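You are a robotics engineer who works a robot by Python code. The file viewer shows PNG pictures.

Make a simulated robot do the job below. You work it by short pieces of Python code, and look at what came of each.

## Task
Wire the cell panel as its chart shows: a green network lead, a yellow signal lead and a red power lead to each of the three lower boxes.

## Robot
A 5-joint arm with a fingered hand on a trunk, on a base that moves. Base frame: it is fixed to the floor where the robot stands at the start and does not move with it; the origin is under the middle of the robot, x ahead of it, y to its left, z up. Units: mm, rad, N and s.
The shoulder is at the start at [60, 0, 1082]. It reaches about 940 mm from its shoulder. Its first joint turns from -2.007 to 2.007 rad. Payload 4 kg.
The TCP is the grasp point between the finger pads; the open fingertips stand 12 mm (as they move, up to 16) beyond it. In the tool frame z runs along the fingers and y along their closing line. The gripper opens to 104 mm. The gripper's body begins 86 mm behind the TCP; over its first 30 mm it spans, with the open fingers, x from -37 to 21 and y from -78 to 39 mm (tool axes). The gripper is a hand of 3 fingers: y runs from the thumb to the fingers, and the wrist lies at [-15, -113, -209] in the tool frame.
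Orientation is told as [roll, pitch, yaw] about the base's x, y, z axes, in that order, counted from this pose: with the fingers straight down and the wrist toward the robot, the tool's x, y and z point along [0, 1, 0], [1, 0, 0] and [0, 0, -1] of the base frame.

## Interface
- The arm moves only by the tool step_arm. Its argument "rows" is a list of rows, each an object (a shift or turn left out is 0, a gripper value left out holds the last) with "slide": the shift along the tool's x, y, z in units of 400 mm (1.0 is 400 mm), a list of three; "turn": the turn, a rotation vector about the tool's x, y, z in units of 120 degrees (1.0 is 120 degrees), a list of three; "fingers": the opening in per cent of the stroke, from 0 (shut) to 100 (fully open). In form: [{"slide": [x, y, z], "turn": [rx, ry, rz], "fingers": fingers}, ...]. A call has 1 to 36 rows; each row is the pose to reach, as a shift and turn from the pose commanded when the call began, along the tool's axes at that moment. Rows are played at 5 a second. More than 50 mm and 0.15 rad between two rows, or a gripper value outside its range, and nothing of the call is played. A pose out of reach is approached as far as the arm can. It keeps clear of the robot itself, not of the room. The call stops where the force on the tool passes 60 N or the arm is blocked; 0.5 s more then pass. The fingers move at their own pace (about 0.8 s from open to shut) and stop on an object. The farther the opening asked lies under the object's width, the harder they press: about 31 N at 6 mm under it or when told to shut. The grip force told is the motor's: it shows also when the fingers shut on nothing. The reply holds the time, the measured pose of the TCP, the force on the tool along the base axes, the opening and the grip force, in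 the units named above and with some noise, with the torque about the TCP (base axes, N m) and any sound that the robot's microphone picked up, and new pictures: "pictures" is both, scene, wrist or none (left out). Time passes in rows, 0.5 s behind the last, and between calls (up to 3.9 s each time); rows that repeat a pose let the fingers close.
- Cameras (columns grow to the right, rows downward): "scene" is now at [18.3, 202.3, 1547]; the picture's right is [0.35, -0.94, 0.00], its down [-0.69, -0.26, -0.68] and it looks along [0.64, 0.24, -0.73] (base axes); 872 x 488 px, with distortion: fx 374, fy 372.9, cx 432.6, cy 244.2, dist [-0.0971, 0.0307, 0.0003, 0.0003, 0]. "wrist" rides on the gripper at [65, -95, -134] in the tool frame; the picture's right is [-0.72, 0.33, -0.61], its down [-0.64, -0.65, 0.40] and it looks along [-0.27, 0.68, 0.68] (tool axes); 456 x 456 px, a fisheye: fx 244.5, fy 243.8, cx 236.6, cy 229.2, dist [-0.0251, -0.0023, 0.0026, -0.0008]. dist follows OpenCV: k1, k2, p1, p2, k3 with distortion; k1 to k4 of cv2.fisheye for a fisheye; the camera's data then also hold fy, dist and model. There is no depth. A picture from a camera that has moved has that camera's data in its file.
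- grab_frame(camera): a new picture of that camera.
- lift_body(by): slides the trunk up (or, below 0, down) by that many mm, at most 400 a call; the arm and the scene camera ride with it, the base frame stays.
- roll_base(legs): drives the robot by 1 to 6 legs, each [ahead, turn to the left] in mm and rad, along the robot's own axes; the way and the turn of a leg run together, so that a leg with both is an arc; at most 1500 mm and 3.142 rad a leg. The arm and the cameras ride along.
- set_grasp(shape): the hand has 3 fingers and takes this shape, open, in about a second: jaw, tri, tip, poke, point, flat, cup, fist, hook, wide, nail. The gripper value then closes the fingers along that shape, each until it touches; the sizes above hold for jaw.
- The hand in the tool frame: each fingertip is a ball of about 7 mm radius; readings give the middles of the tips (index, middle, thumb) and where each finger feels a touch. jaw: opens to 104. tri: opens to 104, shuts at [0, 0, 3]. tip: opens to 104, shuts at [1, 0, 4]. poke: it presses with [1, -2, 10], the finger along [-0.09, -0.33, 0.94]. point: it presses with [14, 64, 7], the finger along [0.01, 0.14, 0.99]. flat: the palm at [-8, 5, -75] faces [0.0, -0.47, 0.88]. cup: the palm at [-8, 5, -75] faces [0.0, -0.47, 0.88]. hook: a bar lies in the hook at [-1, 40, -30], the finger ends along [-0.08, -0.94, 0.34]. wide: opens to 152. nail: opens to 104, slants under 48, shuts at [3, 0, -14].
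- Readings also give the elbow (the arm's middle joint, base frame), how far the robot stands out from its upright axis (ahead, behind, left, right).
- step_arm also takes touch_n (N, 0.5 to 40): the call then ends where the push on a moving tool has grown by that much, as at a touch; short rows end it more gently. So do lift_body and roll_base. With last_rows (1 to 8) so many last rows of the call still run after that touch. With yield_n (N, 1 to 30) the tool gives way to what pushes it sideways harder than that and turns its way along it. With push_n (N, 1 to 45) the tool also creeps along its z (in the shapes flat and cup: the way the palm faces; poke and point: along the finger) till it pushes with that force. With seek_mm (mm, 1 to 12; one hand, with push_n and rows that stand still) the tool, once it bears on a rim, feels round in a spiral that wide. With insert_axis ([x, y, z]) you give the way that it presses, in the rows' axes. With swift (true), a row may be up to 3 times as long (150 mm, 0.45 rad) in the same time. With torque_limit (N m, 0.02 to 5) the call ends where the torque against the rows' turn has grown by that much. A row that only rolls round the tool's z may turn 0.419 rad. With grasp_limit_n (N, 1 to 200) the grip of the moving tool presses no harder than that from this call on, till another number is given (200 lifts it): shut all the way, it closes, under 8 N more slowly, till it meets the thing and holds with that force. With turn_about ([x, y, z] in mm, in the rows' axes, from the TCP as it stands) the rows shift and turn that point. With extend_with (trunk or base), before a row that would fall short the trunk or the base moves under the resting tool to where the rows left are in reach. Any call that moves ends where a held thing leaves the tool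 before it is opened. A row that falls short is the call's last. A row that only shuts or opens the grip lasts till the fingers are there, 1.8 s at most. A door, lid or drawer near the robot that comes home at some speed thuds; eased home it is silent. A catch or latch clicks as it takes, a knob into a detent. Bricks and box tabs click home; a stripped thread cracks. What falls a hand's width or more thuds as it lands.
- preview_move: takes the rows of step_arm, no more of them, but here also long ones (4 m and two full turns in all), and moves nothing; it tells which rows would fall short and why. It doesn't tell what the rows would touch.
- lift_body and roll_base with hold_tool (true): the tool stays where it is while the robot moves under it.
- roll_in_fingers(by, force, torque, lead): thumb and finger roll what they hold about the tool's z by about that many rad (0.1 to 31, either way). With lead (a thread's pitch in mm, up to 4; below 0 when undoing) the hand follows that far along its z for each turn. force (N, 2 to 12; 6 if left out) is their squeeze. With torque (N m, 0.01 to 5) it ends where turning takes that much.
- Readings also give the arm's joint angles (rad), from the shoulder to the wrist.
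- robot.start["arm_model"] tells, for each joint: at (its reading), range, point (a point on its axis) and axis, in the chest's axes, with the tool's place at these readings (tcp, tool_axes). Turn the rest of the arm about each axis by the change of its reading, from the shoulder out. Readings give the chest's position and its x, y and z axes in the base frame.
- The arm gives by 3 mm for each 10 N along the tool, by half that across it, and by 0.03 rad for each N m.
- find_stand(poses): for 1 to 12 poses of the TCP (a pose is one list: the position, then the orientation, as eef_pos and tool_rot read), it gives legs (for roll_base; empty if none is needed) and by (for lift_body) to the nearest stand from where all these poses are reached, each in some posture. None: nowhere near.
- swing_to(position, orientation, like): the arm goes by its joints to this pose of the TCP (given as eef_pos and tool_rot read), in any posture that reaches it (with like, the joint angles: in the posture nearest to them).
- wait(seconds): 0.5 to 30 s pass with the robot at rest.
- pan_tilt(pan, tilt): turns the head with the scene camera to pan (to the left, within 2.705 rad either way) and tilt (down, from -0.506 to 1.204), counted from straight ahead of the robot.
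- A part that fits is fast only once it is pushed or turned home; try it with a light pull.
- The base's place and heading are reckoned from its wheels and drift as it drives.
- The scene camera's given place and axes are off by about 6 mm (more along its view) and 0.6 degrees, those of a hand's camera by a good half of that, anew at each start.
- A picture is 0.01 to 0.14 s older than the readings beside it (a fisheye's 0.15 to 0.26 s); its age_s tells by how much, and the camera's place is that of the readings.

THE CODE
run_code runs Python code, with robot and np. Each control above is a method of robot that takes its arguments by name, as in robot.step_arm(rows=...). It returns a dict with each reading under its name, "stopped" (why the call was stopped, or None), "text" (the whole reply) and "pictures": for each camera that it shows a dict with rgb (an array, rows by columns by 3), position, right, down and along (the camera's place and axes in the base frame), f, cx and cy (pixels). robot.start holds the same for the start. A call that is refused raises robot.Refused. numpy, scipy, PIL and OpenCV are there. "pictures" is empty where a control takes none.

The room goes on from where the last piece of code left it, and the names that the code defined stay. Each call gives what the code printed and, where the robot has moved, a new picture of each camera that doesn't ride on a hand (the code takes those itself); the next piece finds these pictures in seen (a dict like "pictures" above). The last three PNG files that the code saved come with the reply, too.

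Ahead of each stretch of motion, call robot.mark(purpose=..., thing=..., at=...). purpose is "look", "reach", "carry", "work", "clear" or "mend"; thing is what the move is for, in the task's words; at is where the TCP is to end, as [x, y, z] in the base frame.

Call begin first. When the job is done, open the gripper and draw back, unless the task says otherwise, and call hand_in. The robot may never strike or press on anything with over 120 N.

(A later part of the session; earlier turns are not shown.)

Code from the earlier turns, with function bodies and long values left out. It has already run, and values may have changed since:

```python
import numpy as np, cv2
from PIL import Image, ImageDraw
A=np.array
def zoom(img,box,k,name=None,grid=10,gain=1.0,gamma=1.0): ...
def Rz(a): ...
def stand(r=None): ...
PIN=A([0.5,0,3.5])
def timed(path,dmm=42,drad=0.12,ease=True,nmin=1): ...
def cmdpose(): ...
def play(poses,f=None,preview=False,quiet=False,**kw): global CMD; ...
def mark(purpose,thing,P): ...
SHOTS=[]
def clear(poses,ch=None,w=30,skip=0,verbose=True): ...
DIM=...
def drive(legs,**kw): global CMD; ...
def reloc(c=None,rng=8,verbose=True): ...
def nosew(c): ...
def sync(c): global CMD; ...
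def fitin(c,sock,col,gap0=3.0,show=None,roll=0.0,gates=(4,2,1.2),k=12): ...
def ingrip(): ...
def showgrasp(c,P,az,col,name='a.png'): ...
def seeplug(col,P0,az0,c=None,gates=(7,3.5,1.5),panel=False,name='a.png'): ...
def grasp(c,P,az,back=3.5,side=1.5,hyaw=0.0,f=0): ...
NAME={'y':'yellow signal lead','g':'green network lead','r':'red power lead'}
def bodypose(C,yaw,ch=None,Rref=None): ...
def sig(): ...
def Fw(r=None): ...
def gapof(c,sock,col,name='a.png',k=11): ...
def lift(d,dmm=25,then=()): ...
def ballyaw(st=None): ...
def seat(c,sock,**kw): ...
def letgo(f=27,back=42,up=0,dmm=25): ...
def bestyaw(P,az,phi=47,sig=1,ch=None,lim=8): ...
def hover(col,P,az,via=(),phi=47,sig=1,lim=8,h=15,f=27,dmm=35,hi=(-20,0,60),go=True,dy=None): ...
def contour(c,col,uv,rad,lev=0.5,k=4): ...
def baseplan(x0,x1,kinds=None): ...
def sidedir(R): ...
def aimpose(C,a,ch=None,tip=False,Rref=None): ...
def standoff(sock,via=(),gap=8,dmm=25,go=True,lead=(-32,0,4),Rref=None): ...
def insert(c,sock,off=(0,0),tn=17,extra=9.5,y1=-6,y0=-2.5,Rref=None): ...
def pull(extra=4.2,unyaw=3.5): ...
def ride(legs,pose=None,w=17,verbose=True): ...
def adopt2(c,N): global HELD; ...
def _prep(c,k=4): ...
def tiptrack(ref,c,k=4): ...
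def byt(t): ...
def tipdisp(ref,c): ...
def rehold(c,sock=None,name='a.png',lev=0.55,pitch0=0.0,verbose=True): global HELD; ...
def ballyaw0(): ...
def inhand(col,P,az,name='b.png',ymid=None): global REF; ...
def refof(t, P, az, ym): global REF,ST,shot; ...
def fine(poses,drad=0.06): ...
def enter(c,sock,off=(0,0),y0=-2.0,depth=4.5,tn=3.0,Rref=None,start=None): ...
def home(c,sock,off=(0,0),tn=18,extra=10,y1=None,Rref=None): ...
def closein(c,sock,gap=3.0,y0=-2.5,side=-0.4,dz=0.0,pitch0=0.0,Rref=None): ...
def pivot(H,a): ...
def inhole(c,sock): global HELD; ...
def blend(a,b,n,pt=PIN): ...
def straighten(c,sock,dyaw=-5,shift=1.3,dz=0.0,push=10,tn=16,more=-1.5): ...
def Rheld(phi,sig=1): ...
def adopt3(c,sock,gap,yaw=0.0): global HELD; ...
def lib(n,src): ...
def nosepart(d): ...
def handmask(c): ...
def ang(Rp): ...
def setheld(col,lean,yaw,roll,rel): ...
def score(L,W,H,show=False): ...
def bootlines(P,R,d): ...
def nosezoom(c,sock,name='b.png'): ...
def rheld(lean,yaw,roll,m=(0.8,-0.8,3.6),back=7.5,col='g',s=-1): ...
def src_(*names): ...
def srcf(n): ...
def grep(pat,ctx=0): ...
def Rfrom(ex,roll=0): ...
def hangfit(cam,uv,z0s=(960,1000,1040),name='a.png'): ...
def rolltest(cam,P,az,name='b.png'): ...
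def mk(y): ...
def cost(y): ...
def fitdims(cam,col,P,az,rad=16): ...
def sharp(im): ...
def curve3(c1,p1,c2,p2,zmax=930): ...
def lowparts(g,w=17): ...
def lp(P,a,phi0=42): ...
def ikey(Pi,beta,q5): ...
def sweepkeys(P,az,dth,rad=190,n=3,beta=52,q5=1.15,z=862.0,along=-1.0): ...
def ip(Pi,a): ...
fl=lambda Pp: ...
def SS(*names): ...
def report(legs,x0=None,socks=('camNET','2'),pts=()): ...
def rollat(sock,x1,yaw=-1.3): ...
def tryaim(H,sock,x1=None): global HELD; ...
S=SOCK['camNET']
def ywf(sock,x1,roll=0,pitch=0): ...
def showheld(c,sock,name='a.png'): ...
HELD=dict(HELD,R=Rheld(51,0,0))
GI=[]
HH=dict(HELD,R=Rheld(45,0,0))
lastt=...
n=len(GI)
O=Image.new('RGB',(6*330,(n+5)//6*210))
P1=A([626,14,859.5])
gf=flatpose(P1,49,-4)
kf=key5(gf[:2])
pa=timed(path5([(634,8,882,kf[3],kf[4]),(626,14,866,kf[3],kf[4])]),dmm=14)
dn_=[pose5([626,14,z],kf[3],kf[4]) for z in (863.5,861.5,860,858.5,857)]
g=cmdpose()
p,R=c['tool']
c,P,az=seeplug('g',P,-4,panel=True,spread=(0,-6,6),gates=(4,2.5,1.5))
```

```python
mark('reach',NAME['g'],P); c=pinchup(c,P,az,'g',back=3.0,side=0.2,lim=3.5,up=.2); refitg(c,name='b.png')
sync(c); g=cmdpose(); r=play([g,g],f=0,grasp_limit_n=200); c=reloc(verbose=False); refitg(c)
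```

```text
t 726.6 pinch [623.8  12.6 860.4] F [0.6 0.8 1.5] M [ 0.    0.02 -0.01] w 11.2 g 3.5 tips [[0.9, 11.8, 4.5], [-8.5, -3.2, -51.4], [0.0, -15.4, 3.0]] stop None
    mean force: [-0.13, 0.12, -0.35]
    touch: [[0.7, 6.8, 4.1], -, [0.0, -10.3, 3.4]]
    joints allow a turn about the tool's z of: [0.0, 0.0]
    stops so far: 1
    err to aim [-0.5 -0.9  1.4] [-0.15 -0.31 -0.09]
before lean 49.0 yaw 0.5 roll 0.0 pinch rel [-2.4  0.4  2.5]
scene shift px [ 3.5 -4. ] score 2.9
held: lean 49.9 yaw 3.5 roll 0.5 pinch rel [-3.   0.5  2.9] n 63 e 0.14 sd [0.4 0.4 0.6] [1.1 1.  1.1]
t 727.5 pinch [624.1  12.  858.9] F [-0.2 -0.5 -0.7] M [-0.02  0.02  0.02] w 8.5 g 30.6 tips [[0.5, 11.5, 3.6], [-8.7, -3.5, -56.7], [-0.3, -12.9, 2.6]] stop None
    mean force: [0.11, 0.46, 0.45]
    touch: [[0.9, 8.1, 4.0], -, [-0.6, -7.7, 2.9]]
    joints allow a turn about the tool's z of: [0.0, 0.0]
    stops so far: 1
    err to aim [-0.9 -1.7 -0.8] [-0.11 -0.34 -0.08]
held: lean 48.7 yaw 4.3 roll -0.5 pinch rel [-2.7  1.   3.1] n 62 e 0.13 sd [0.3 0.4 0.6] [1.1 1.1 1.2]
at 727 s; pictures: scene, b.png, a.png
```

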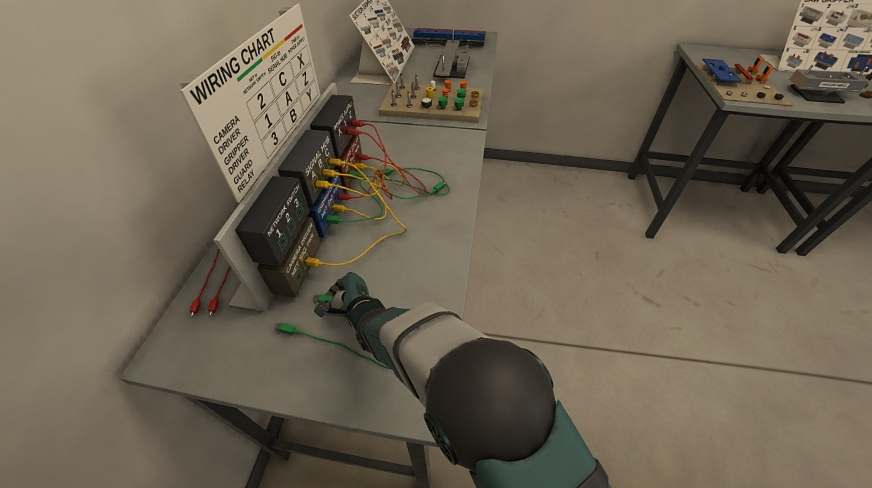

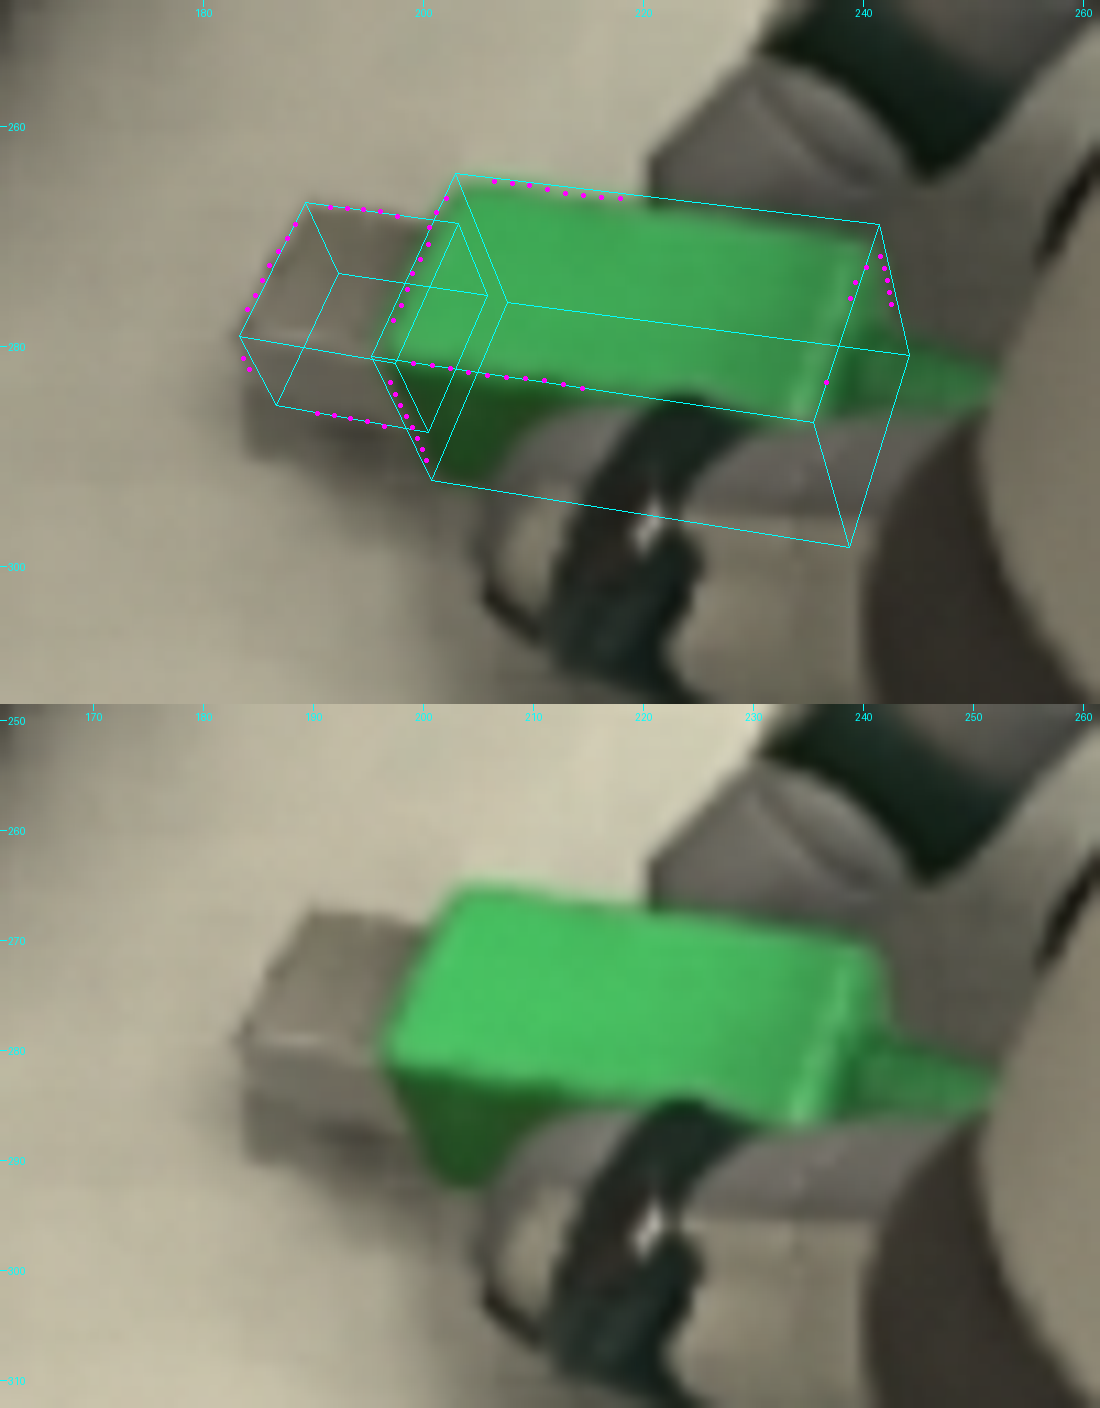

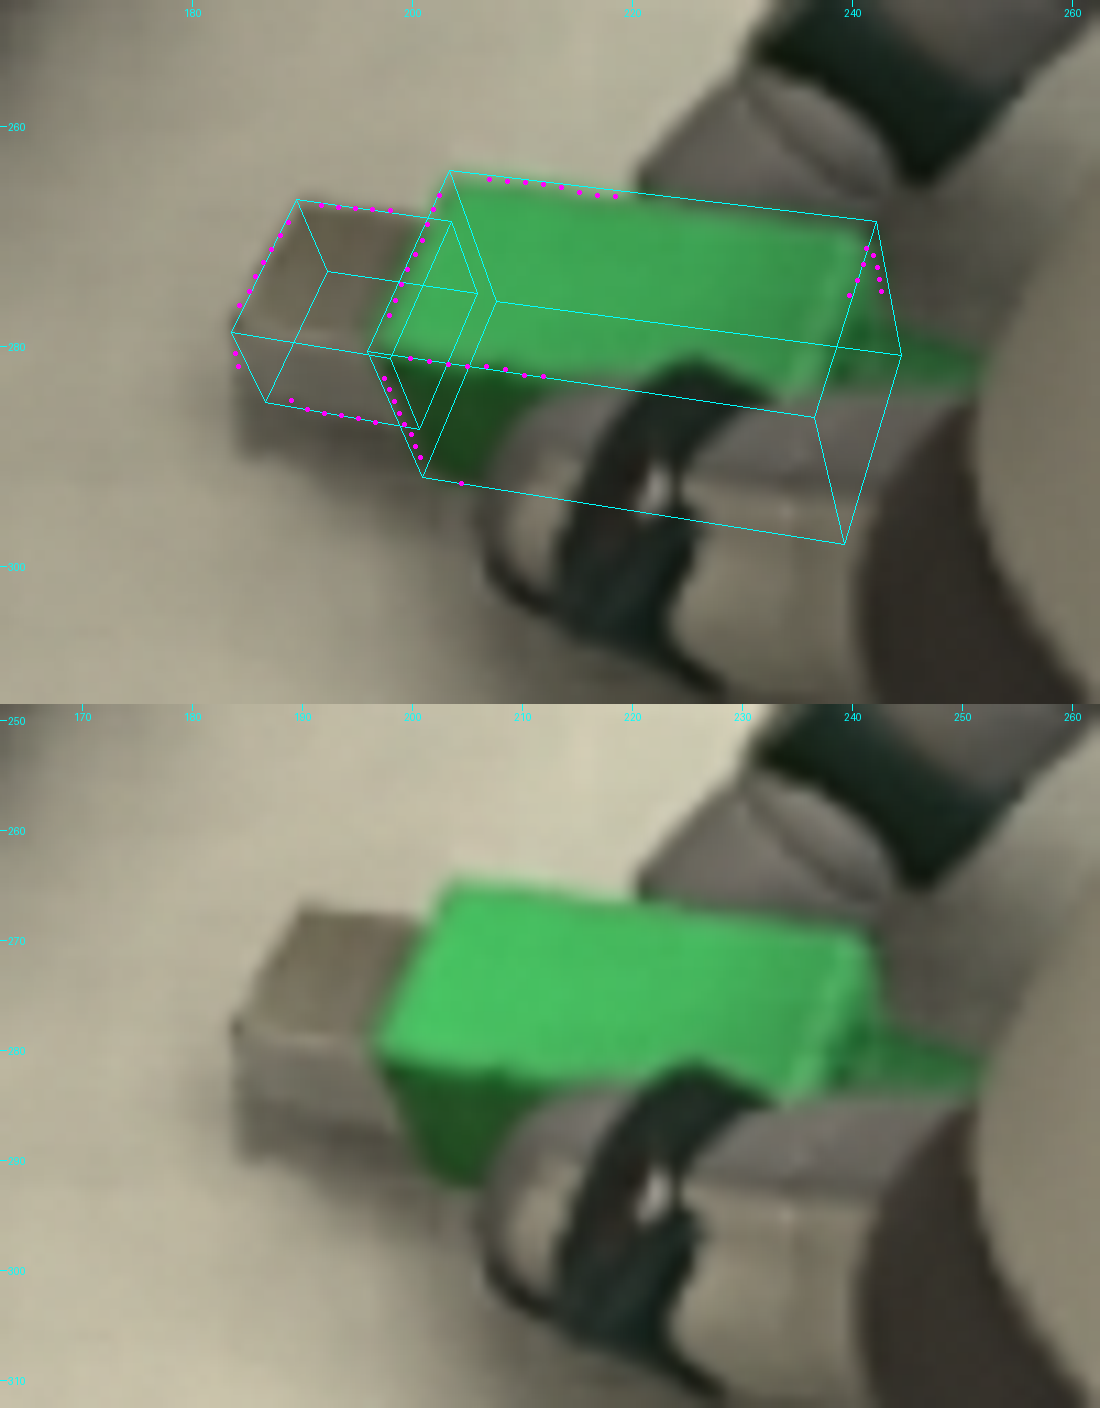

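```python
c=reloc(verbose=False); p,R=c['tool']; Pw=p+R@HELD['P']; Pw[2]=857.2
(Pw,Rp),x,K,e,sd=edgefit(c['fix'],Pw,Rz(np.radians(1.5)),DIM['g'],E6[[0,1,5]],iters=(2,1.2,1),mask=handmask(c))
HELD=dict(HELD,P=R.T@(Pw-p),R=R.T@Rp); print(heldinfo(),len(K),e, (p+R@PIN).round(1)); HT=dict(HELD)
print('now',ywf('camNET',stand()))
for L in (-30,-45,-60):
    legs=[[L,L/800]]; x1=report(legs); print('    yaw at roll 0:',ywf('camNET',x1))
```

```text
lean 49.0 yaw 4.8 roll 0.0 pinch rel [-2.4  0.8  2.5] 64 0.13809108168093467 [624.9  13.6 859.7]
now 2.9
[[-30.0, -0.04]] [155. 598.] -136 shoulder [112. 556.] {'legL': 97, 'barL': 113, 'edge': 368} lean [43.1, 39.7] az@44 []
    yaw at roll 0: 0.8
[[-45.0, -0.06]] [166. 608.] -137 shoulder [122. 567.] {'legL': 97, 'barL': 113, 'edge': 368} lean [41.2, 38.0] az@44 []
    yaw at roll 0: -0.3
[[-60.0, -0.08]] [177. 618.] -138 shoulder [132. 578.] {'legL': 97, 'barL': 113, 'edge': 368} lean [39.4, 36.4] az@44 []
    yaw at roll 0: -1.3
at 727 s; pictures: none, as the robot has not moved
```

```python
sync(c); k0=key5(); pa=timed(path5([(625,12,875,k0[3],k0[4]),(627,-2,900,k0[3]+2,k0[4])]),dmm=18); mark('carry',NAME['g'],S+[-30,0,2]); r=play(pa,f=0)
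ride([[-42,-.052]]); r=drive([[-42,-.052]]); c=reloc(rng=25); c=reloc(); print(bodyfit(c).mean(0).round(2)); refitg(c,'camNET'); print(ywf('camNET',stand()))
```

```text
t 728.9 pinch [625.2  -2.7 900. ] F [-0.6 -0.8  0.5] M [0.01 0.04 0.  ] w 8.1 g 31.5 tips [[0.5, 11.5, 3.6], [-8.1, -2.4, -58.4], [-0.3, -12.9, 2.6]] stop None
    touch: [[1.0, 8.1, 4.7], -, [-0.4, -8.0, 1.8]]
    joints allow a turn about the tool's z of: [0.0, 0.0]
    stops so far: 1
    err to aim [-1.8 -0.7 -0. ] [-0.13 -0.22 -0.01]
ride {'table': 42.6, 'boxes': 51.8} tool ends [623.   3. 902.] stand [164. 606.] -136.7 {'legL': 97, 'barL': 113, 'edge': 368}
t 729.9 pinch [617.6  -1.8 900.5] F [-0.3 -0.9  0. ] M [-0.   -0.04  0.05] w 8.1 g 31.1 tips [[0.5, 11.5, 3.6], [-8.1, -2.4, -58.4], [-0.3, -12.9, 2.6]] stop None
    touch: [[1.7, 8.4, 3.5], -, [0.2, -7.4, 3.1]]
    stops so far: 1
stand [162.325 605.945  -2.391] wanted [163.674 605.85   -2.386]
panel n 159 med px 0.05 shift [3.3 2.9 2.1] rot [-0.07  0.27  0.26] sd [0.26 0.2  0.2 ]
panel n 161 med px 0.05 shift [0.7 0.2 0.1] rot [-0.06  0.28 -0.01] sd [0.26 0.19 0.2 ]
[50.77  4.29 -0.83 42.    0.11 -3.03  1.41  3.27]
held: lean 48.9 yaw 4.5 roll -0.5 pinch rel [-2.7  1.   2.9] n 62 e 0.13 sd [0.3 0.5 0.6] [1.1 1.2 1.1]
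nose - socket [-40.47  13.6    2.16] yaw -2.0 pitch -1.3 roll 2.0
-0.1
at 730 s; pictures: scene, a.png
```

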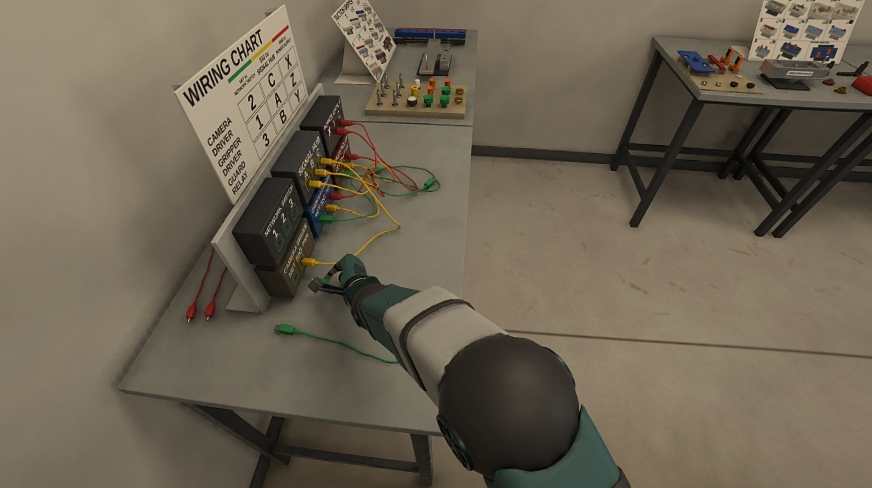

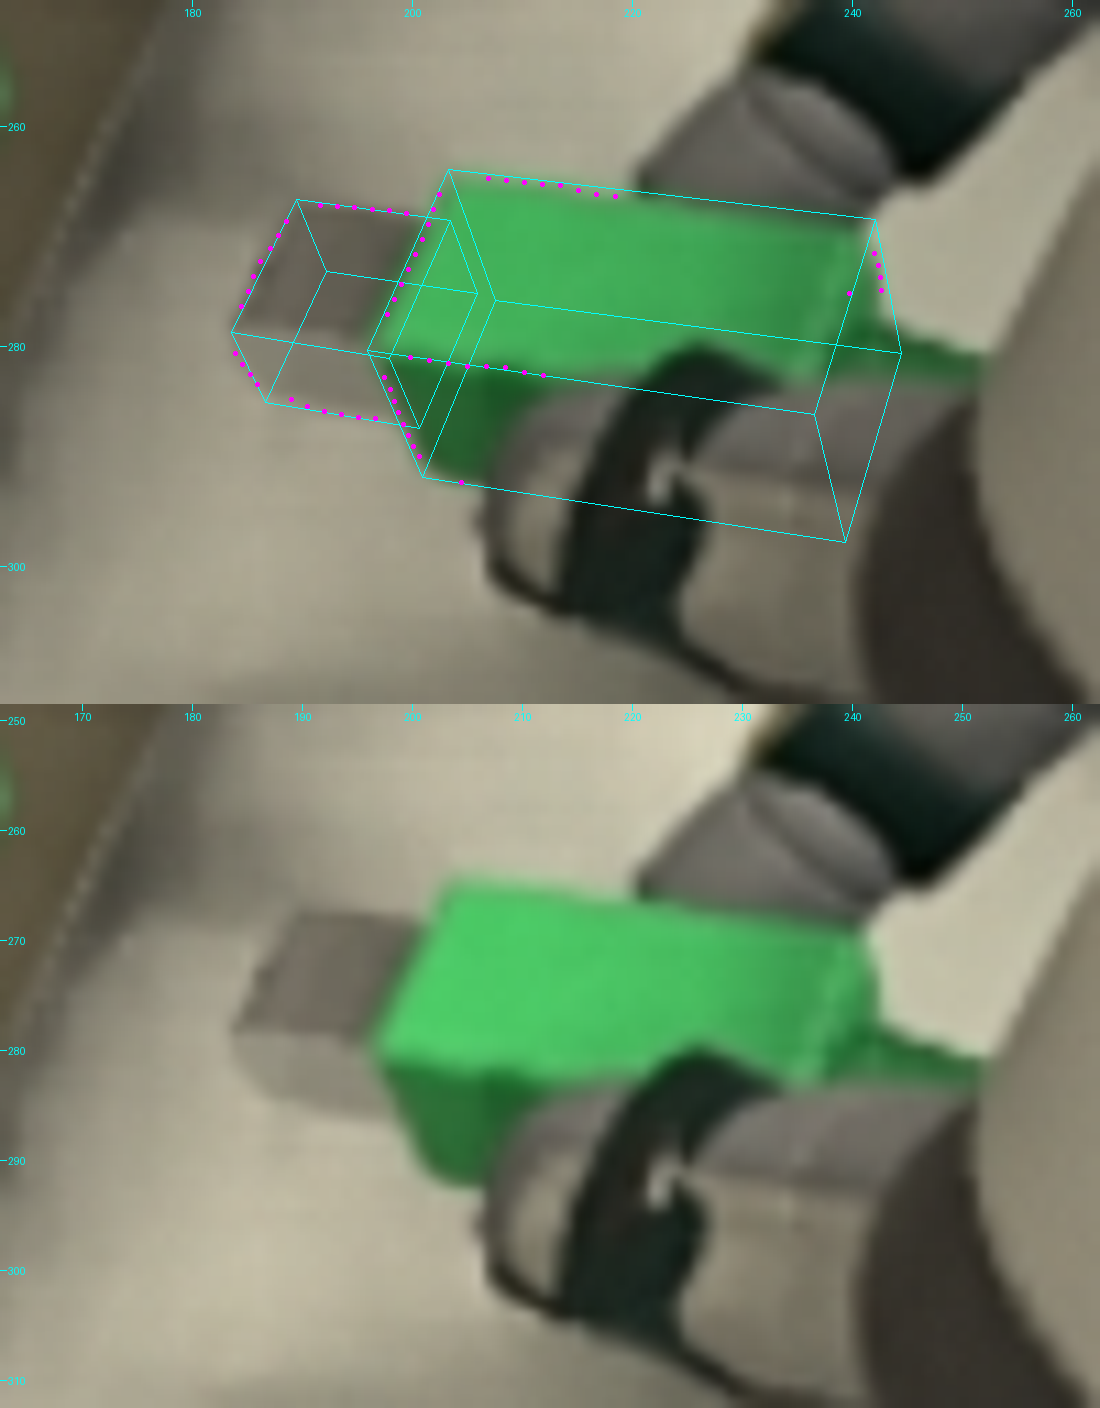

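```python
HELD=dict(HT); sync(c); yw=ywf('camNET',stand())-.2; g1=aim2(S+[-14,1,0.5],yw,0); g2=aim2(S+[-3.6,0,0],yw,0); print(yw,np.degrees(g2[2]))
pa=timed(path5([key5(g1[:2]),key5(g2[:2])]),dmm=11,drad=.06); clear(pa,w=17); r=play(pa+pa[-1:],touch_n=4)
c=reloc(); c=reloc(); n,Rp=nosew(c); print((n-S).round(2),ang(Rp)); showheld(c,'camNET')
```

```text
-0.30000000000000004 0.13717568862014912
clear {'table': (39.3, 4, 1), 'boxes': (20.0, 5, 1)} qmargin 0.44 reach 0.847
t 732.6 pinch [658.5 -10.9 896.2] F [-0.1 -0.2  0.2] M [-0.02  0.01  0.  ] w 8.1 g 31.5 tips [[0.5, 11.5, 3.6], [-8.1, -2.4, -58.4], [-0.3, -12.9, 2.6]] stop None
    touch: [[1.3, 8.8, 3.9], -, [-0.2, -7.6, 2.6]]
    joints allow a turn about the tool's z of: [0.0, 0.0]
    stops so far: 1
    err to aim [ 0.2  1.7 -0.2] [-0.02 -0.19  0.07]
panel n 140 med px 0.05 shift [-1.7 -1.7 -1.7] rot [-0.35  0.   -0.27] sd [0.23 0.15 0.15]
panel n 139 med px 0.05 shift [ 0.   0.8 -0.6] rot [-0.34  0.01 -0.01] sd [0.23 0.15 0.15]
[-5.35 -1.16  0.05] [-0.5  0.1 -0.2]
at 733 s; pictures: scene, a.png
```

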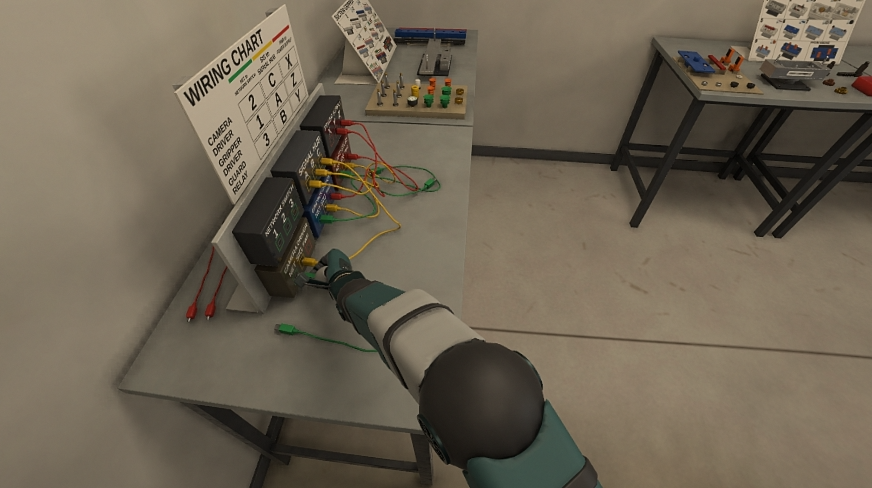

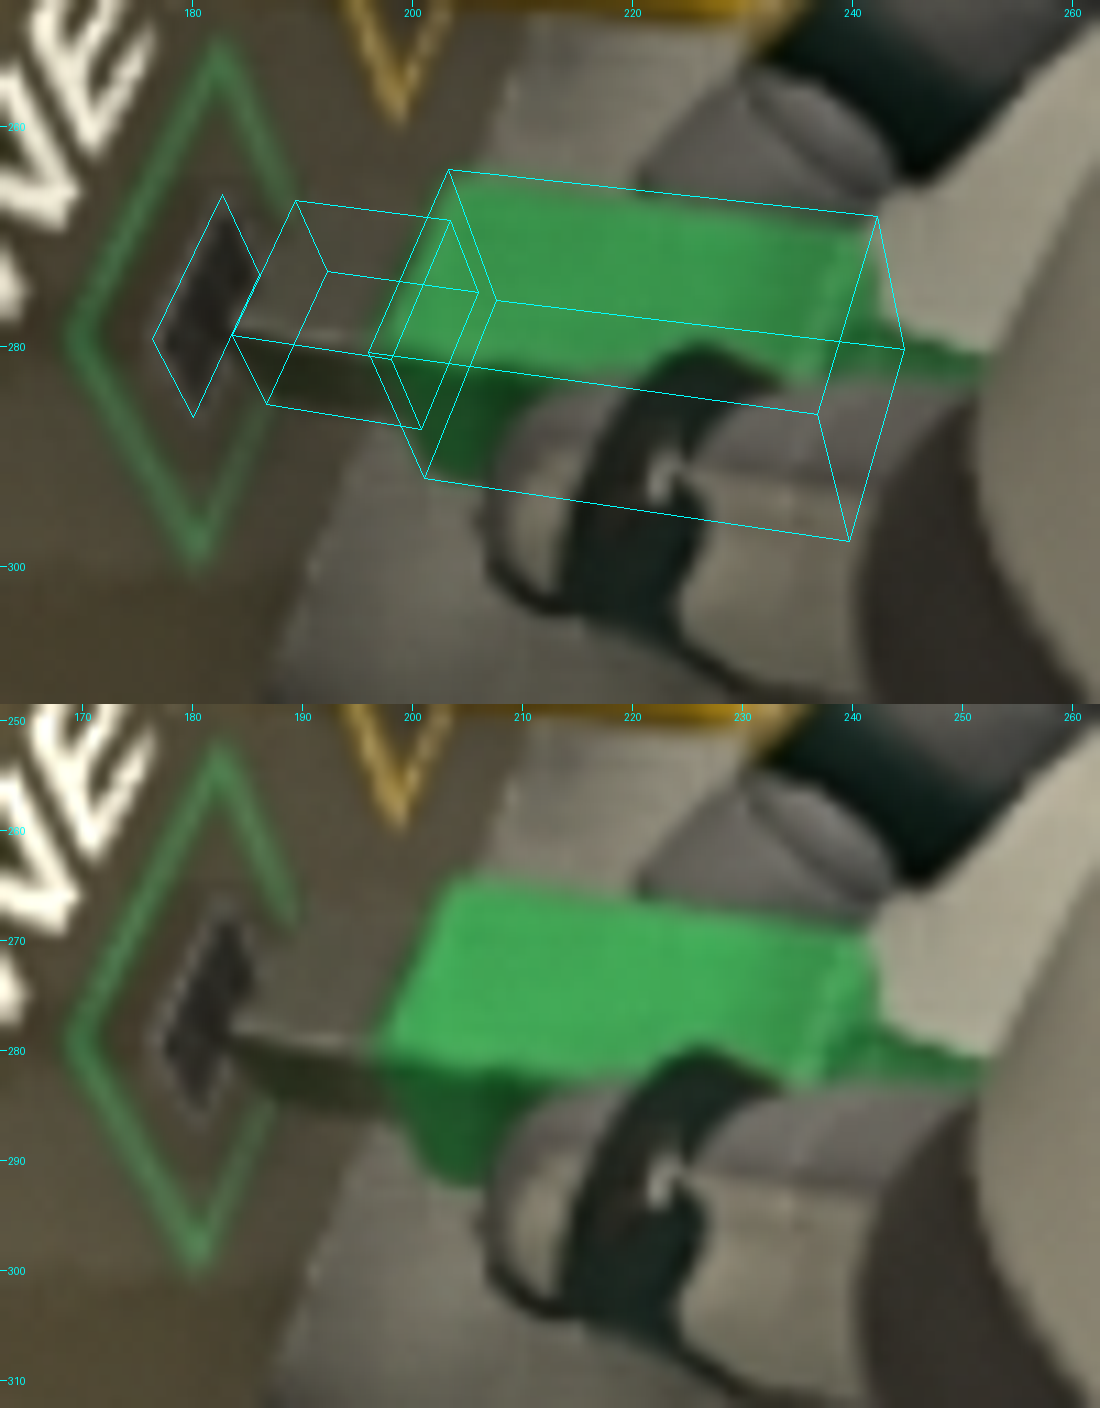

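```python
mark('work',NAME['g'],S+[-18,0,2]); snap=nudge(c,[(1.8,.9,.1,0),(3.6,1.15,.1,0)],tn=3,hold=1)
c=reloc(); c=reloc(); n,Rp=nosew(c); print((n-S).round(2),ang(Rp)); showheld(c,'camNET')
```

```text
hand turns [ 0.1 -0.1  0.3]
t 733.4 pinch [659.8 -13.4 896.4] F [-0.1 -0.2  0. ] M [ 0.   -0.01  0.01] w 8.1 g 31.1 tips [[0.5, 11.5, 3.6], [-8.1, -2.4, -58.4], [-0.3, -12.9, 2.6]] stop None
    touch: [[1.1, 7.6, 3.5], -, [0.2, -7.9, 2.6]]
    joints allow a turn about the tool's z of: [0.0, 0.0]
    stops so far: 1
    err to aim [-0.3 -0.9 -0. ] [ 0.24  0.   -0.23]
panel n 142 med px 0.06 shift [0.8 0.3 0.6] rot [-0.05  0.28  0.07] sd [0.23 0.15 0.14]
panel n 141 med px 0.06 shift [0.6 0.1 0.2] rot [-0.05  0.28  0.  ] sd [0.23 0.15 0.14]
[-2.4  -1.15  0.47] [-0.4 -0.   0.1]
at 733 s; pictures: scene, a.png
```

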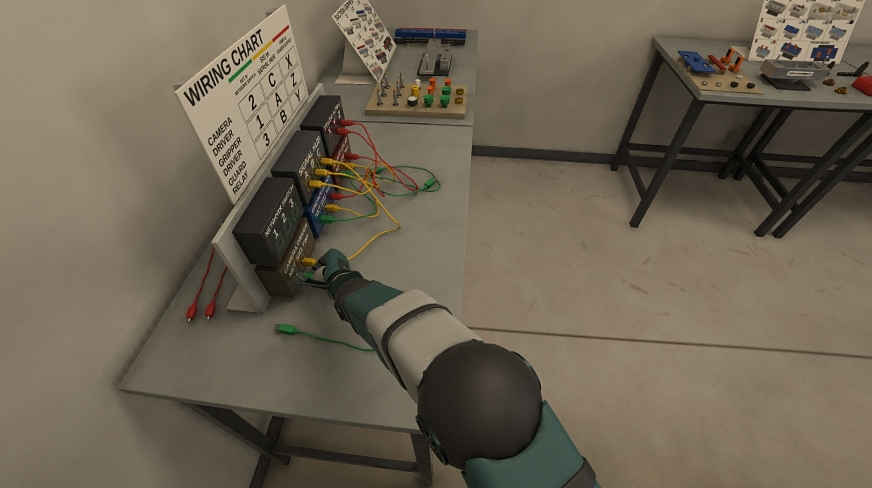

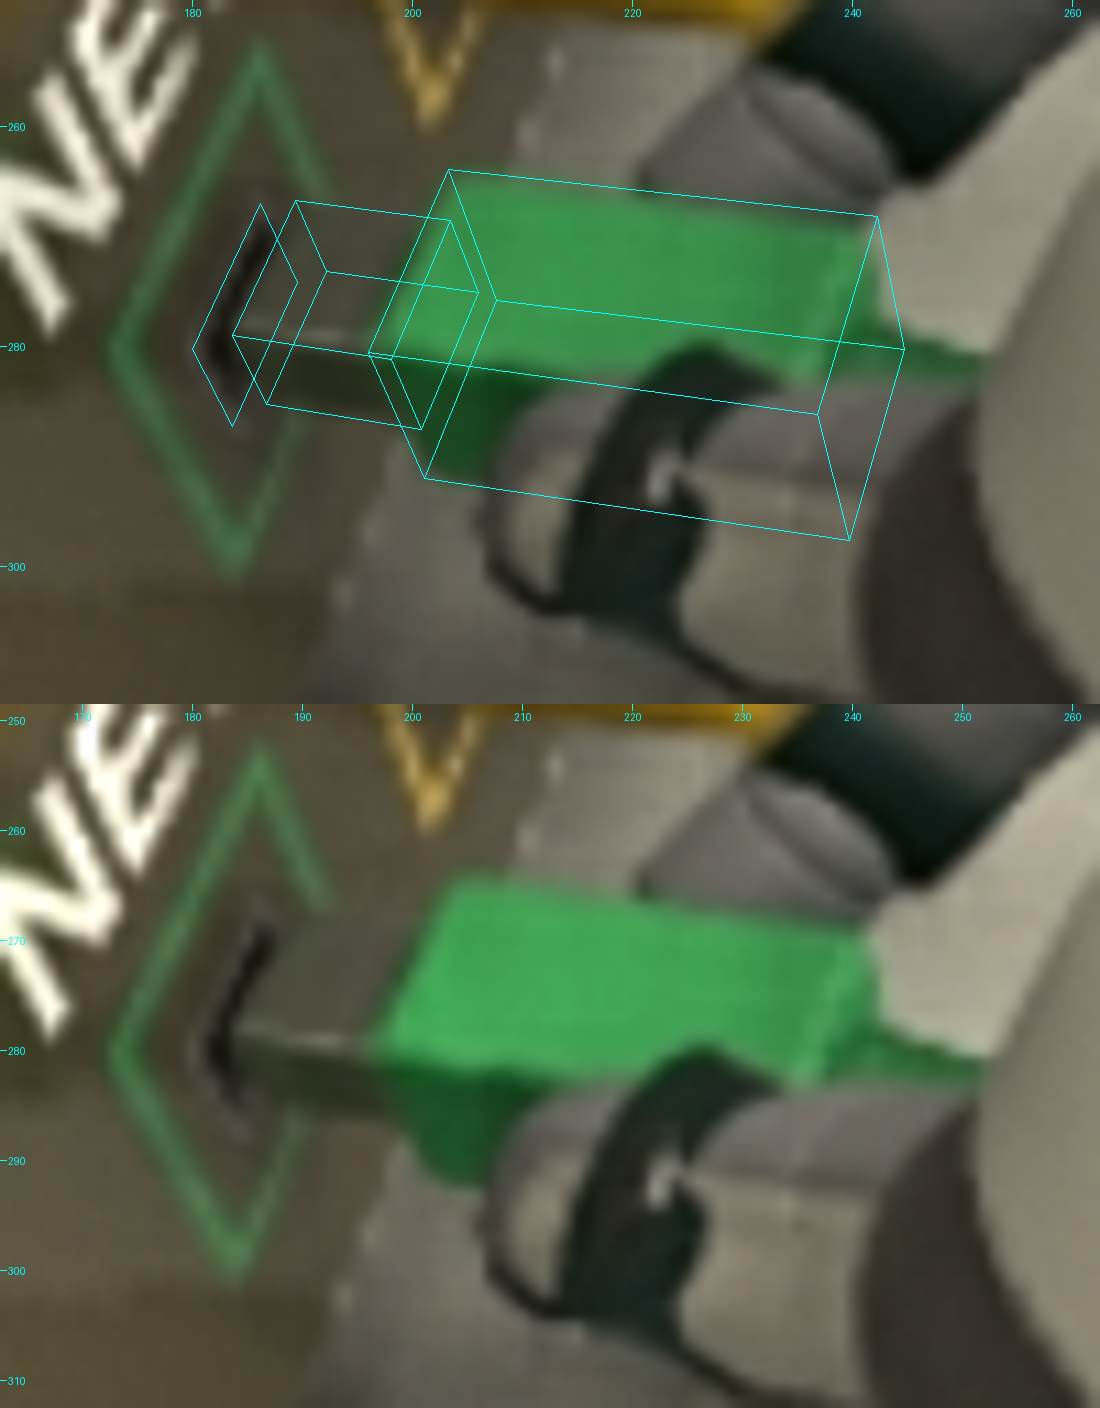

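```python
snap=nudge(c,[(.8,1.0,-.25,0),(1.7,1.1,-.3,0),(2.8,1.1,-.3,0),(4.0,1.1,-.3,0),(5.3,1.1,-.3,0),(6.6,1.1,-.3,0),(7.8,1.1,-.3,0)],tn=4,hold=1)
c=reloc(); c=reloc(verbose=False); n,Rp=nosew(c); print((n-S).round(2),ang(Rp)); print(bodyfit(c).mean(0).round(2)); showheld(c,'camNET')
```

```text
hand turns [ 0.2 -0.2  0.5]
t 735.4 pinch [664.8 -12.9 896.1] F [-1.2 -1.8 -0.9] M [ 0.    0.04 -0.06] w 8.1 g 30.4 tips [[0.5, 11.5, 3.6], [-8.1, -2.4, -58.4], [-0.1, -12.5, 2.2]] stop stopped in row 7: the force on the tool changed by as much as was asked; the commanded pose now lies on the row's line, as far along as the tool got
    touch: [[1.3, 8.7, 3.6], -, [0.4, -7.4, 2.7]]
    joints allow a turn about the tool's z of: [0.0, 0.0]
    stops so far: 1
    stopped in row 7: the force on the tool changed by as much as was asked; the commanded pose now lies on the row's line, as far along as the tool got
    err to aim [-2.5 -0.3 -0.5] [ 0.04 -0.12 -0.27]
panel n 138 med px 0.05 shift [ 1.1  0.9 -0.5] rot [ 0.1   0.34 -0.01] sd [0.23 0.15 0.14]
[ 2.9   0.5  -0.23] [-0.2  0.   0.4]
[52.56  0.62 -0.53 36.67  0.14 -3.    1.17  3.45]
at 735 s; pictures: scene, a.png
```

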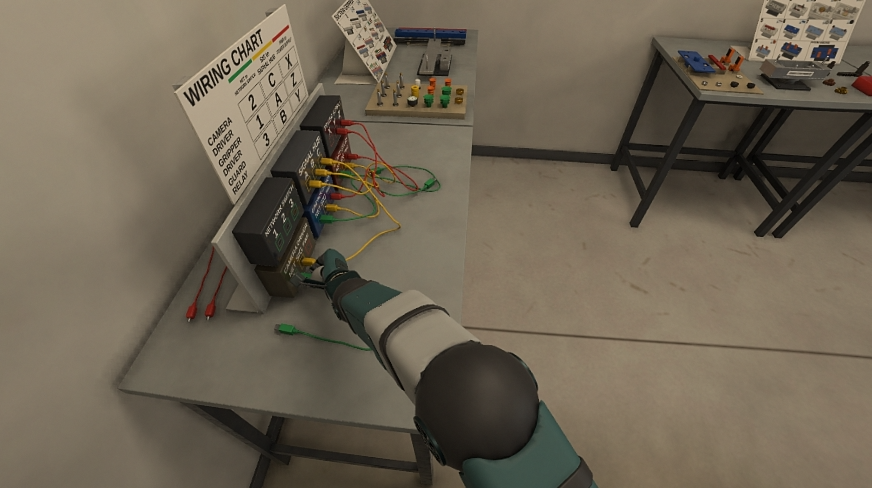

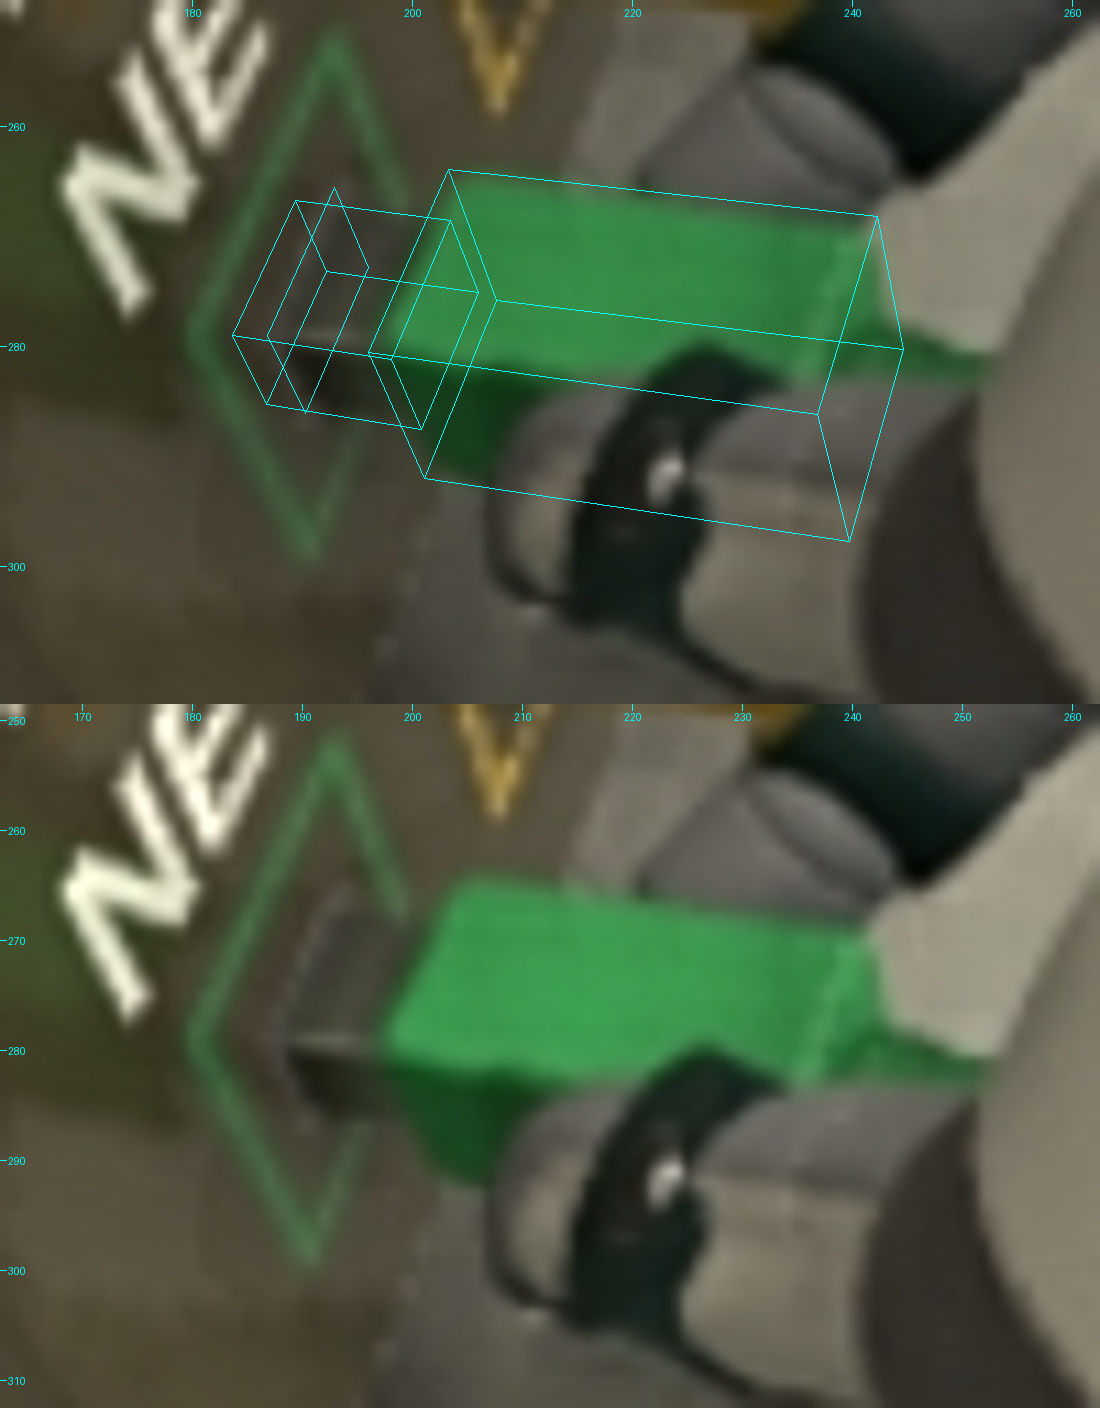

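```python
snap=nudge(c,[(1.2,-.5,.1,0),(2.6,-.7,.2,0),(4.0,-.7,.2,0),(5.4,-.6,.2,0),(6.6,-.4,.2,0)],tn=7.5,hold=1); print(snap)
c=reloc(); c=reloc(verbose=False); n,Rp=nosew(c); print((n-S).round(2),ang(Rp)); print(bodyfit(c).mean(0).round(2)); showheld(c,'camNET',name='b.png'); dn,an=fitin(c,'camNET',depth=(n-S)[0]-1,adopt=False)
```

```text
hand turns [ 0.1 -0.2  0.4]
t 736.9 pinch [670.  -12.5 896. ] F [-6.4 -2.4  1.6] M [ 0.01  0.02 -0.08] w 8.2 g 31.1 tips [[1.2, 11.9, 4.2], [-8.1, -2.4, -58.4], [-0.1, -12.5, 2.2]] stop None
    touch: [[0.4, 7.8, 4.3], -, [0.0, -7.6, 3.8]]
    joints allow a turn about the tool's z of: [0.0, 0.0]
    stops so far: 1
    err to aim [-1.4  0.  -0.4] [-0.07 -0.29 -0.18]
False
panel n 129 med px 0.05 shift [1.5 0.3 0.7] rot [ 0.04  0.24 -0.01] sd [0.26 0.16 0.15]
[ 6.86  0.07 -0.73] [-0.1  0.1  0.6]
[52.72  1.87 -0.72 33.    0.16 -2.29  1.08  3.11]
camNET nose [6.6 0.1 0.1] gap 5.2 yaw,pitch,roll [1.7 5.  0.8] n 30 e 0.14 | lean 49.0 yaw 4.8 roll 0.0 pinch rel [-2.4  0.8  2.5]
at 737 s; pictures: scene, b.png, a.png
```

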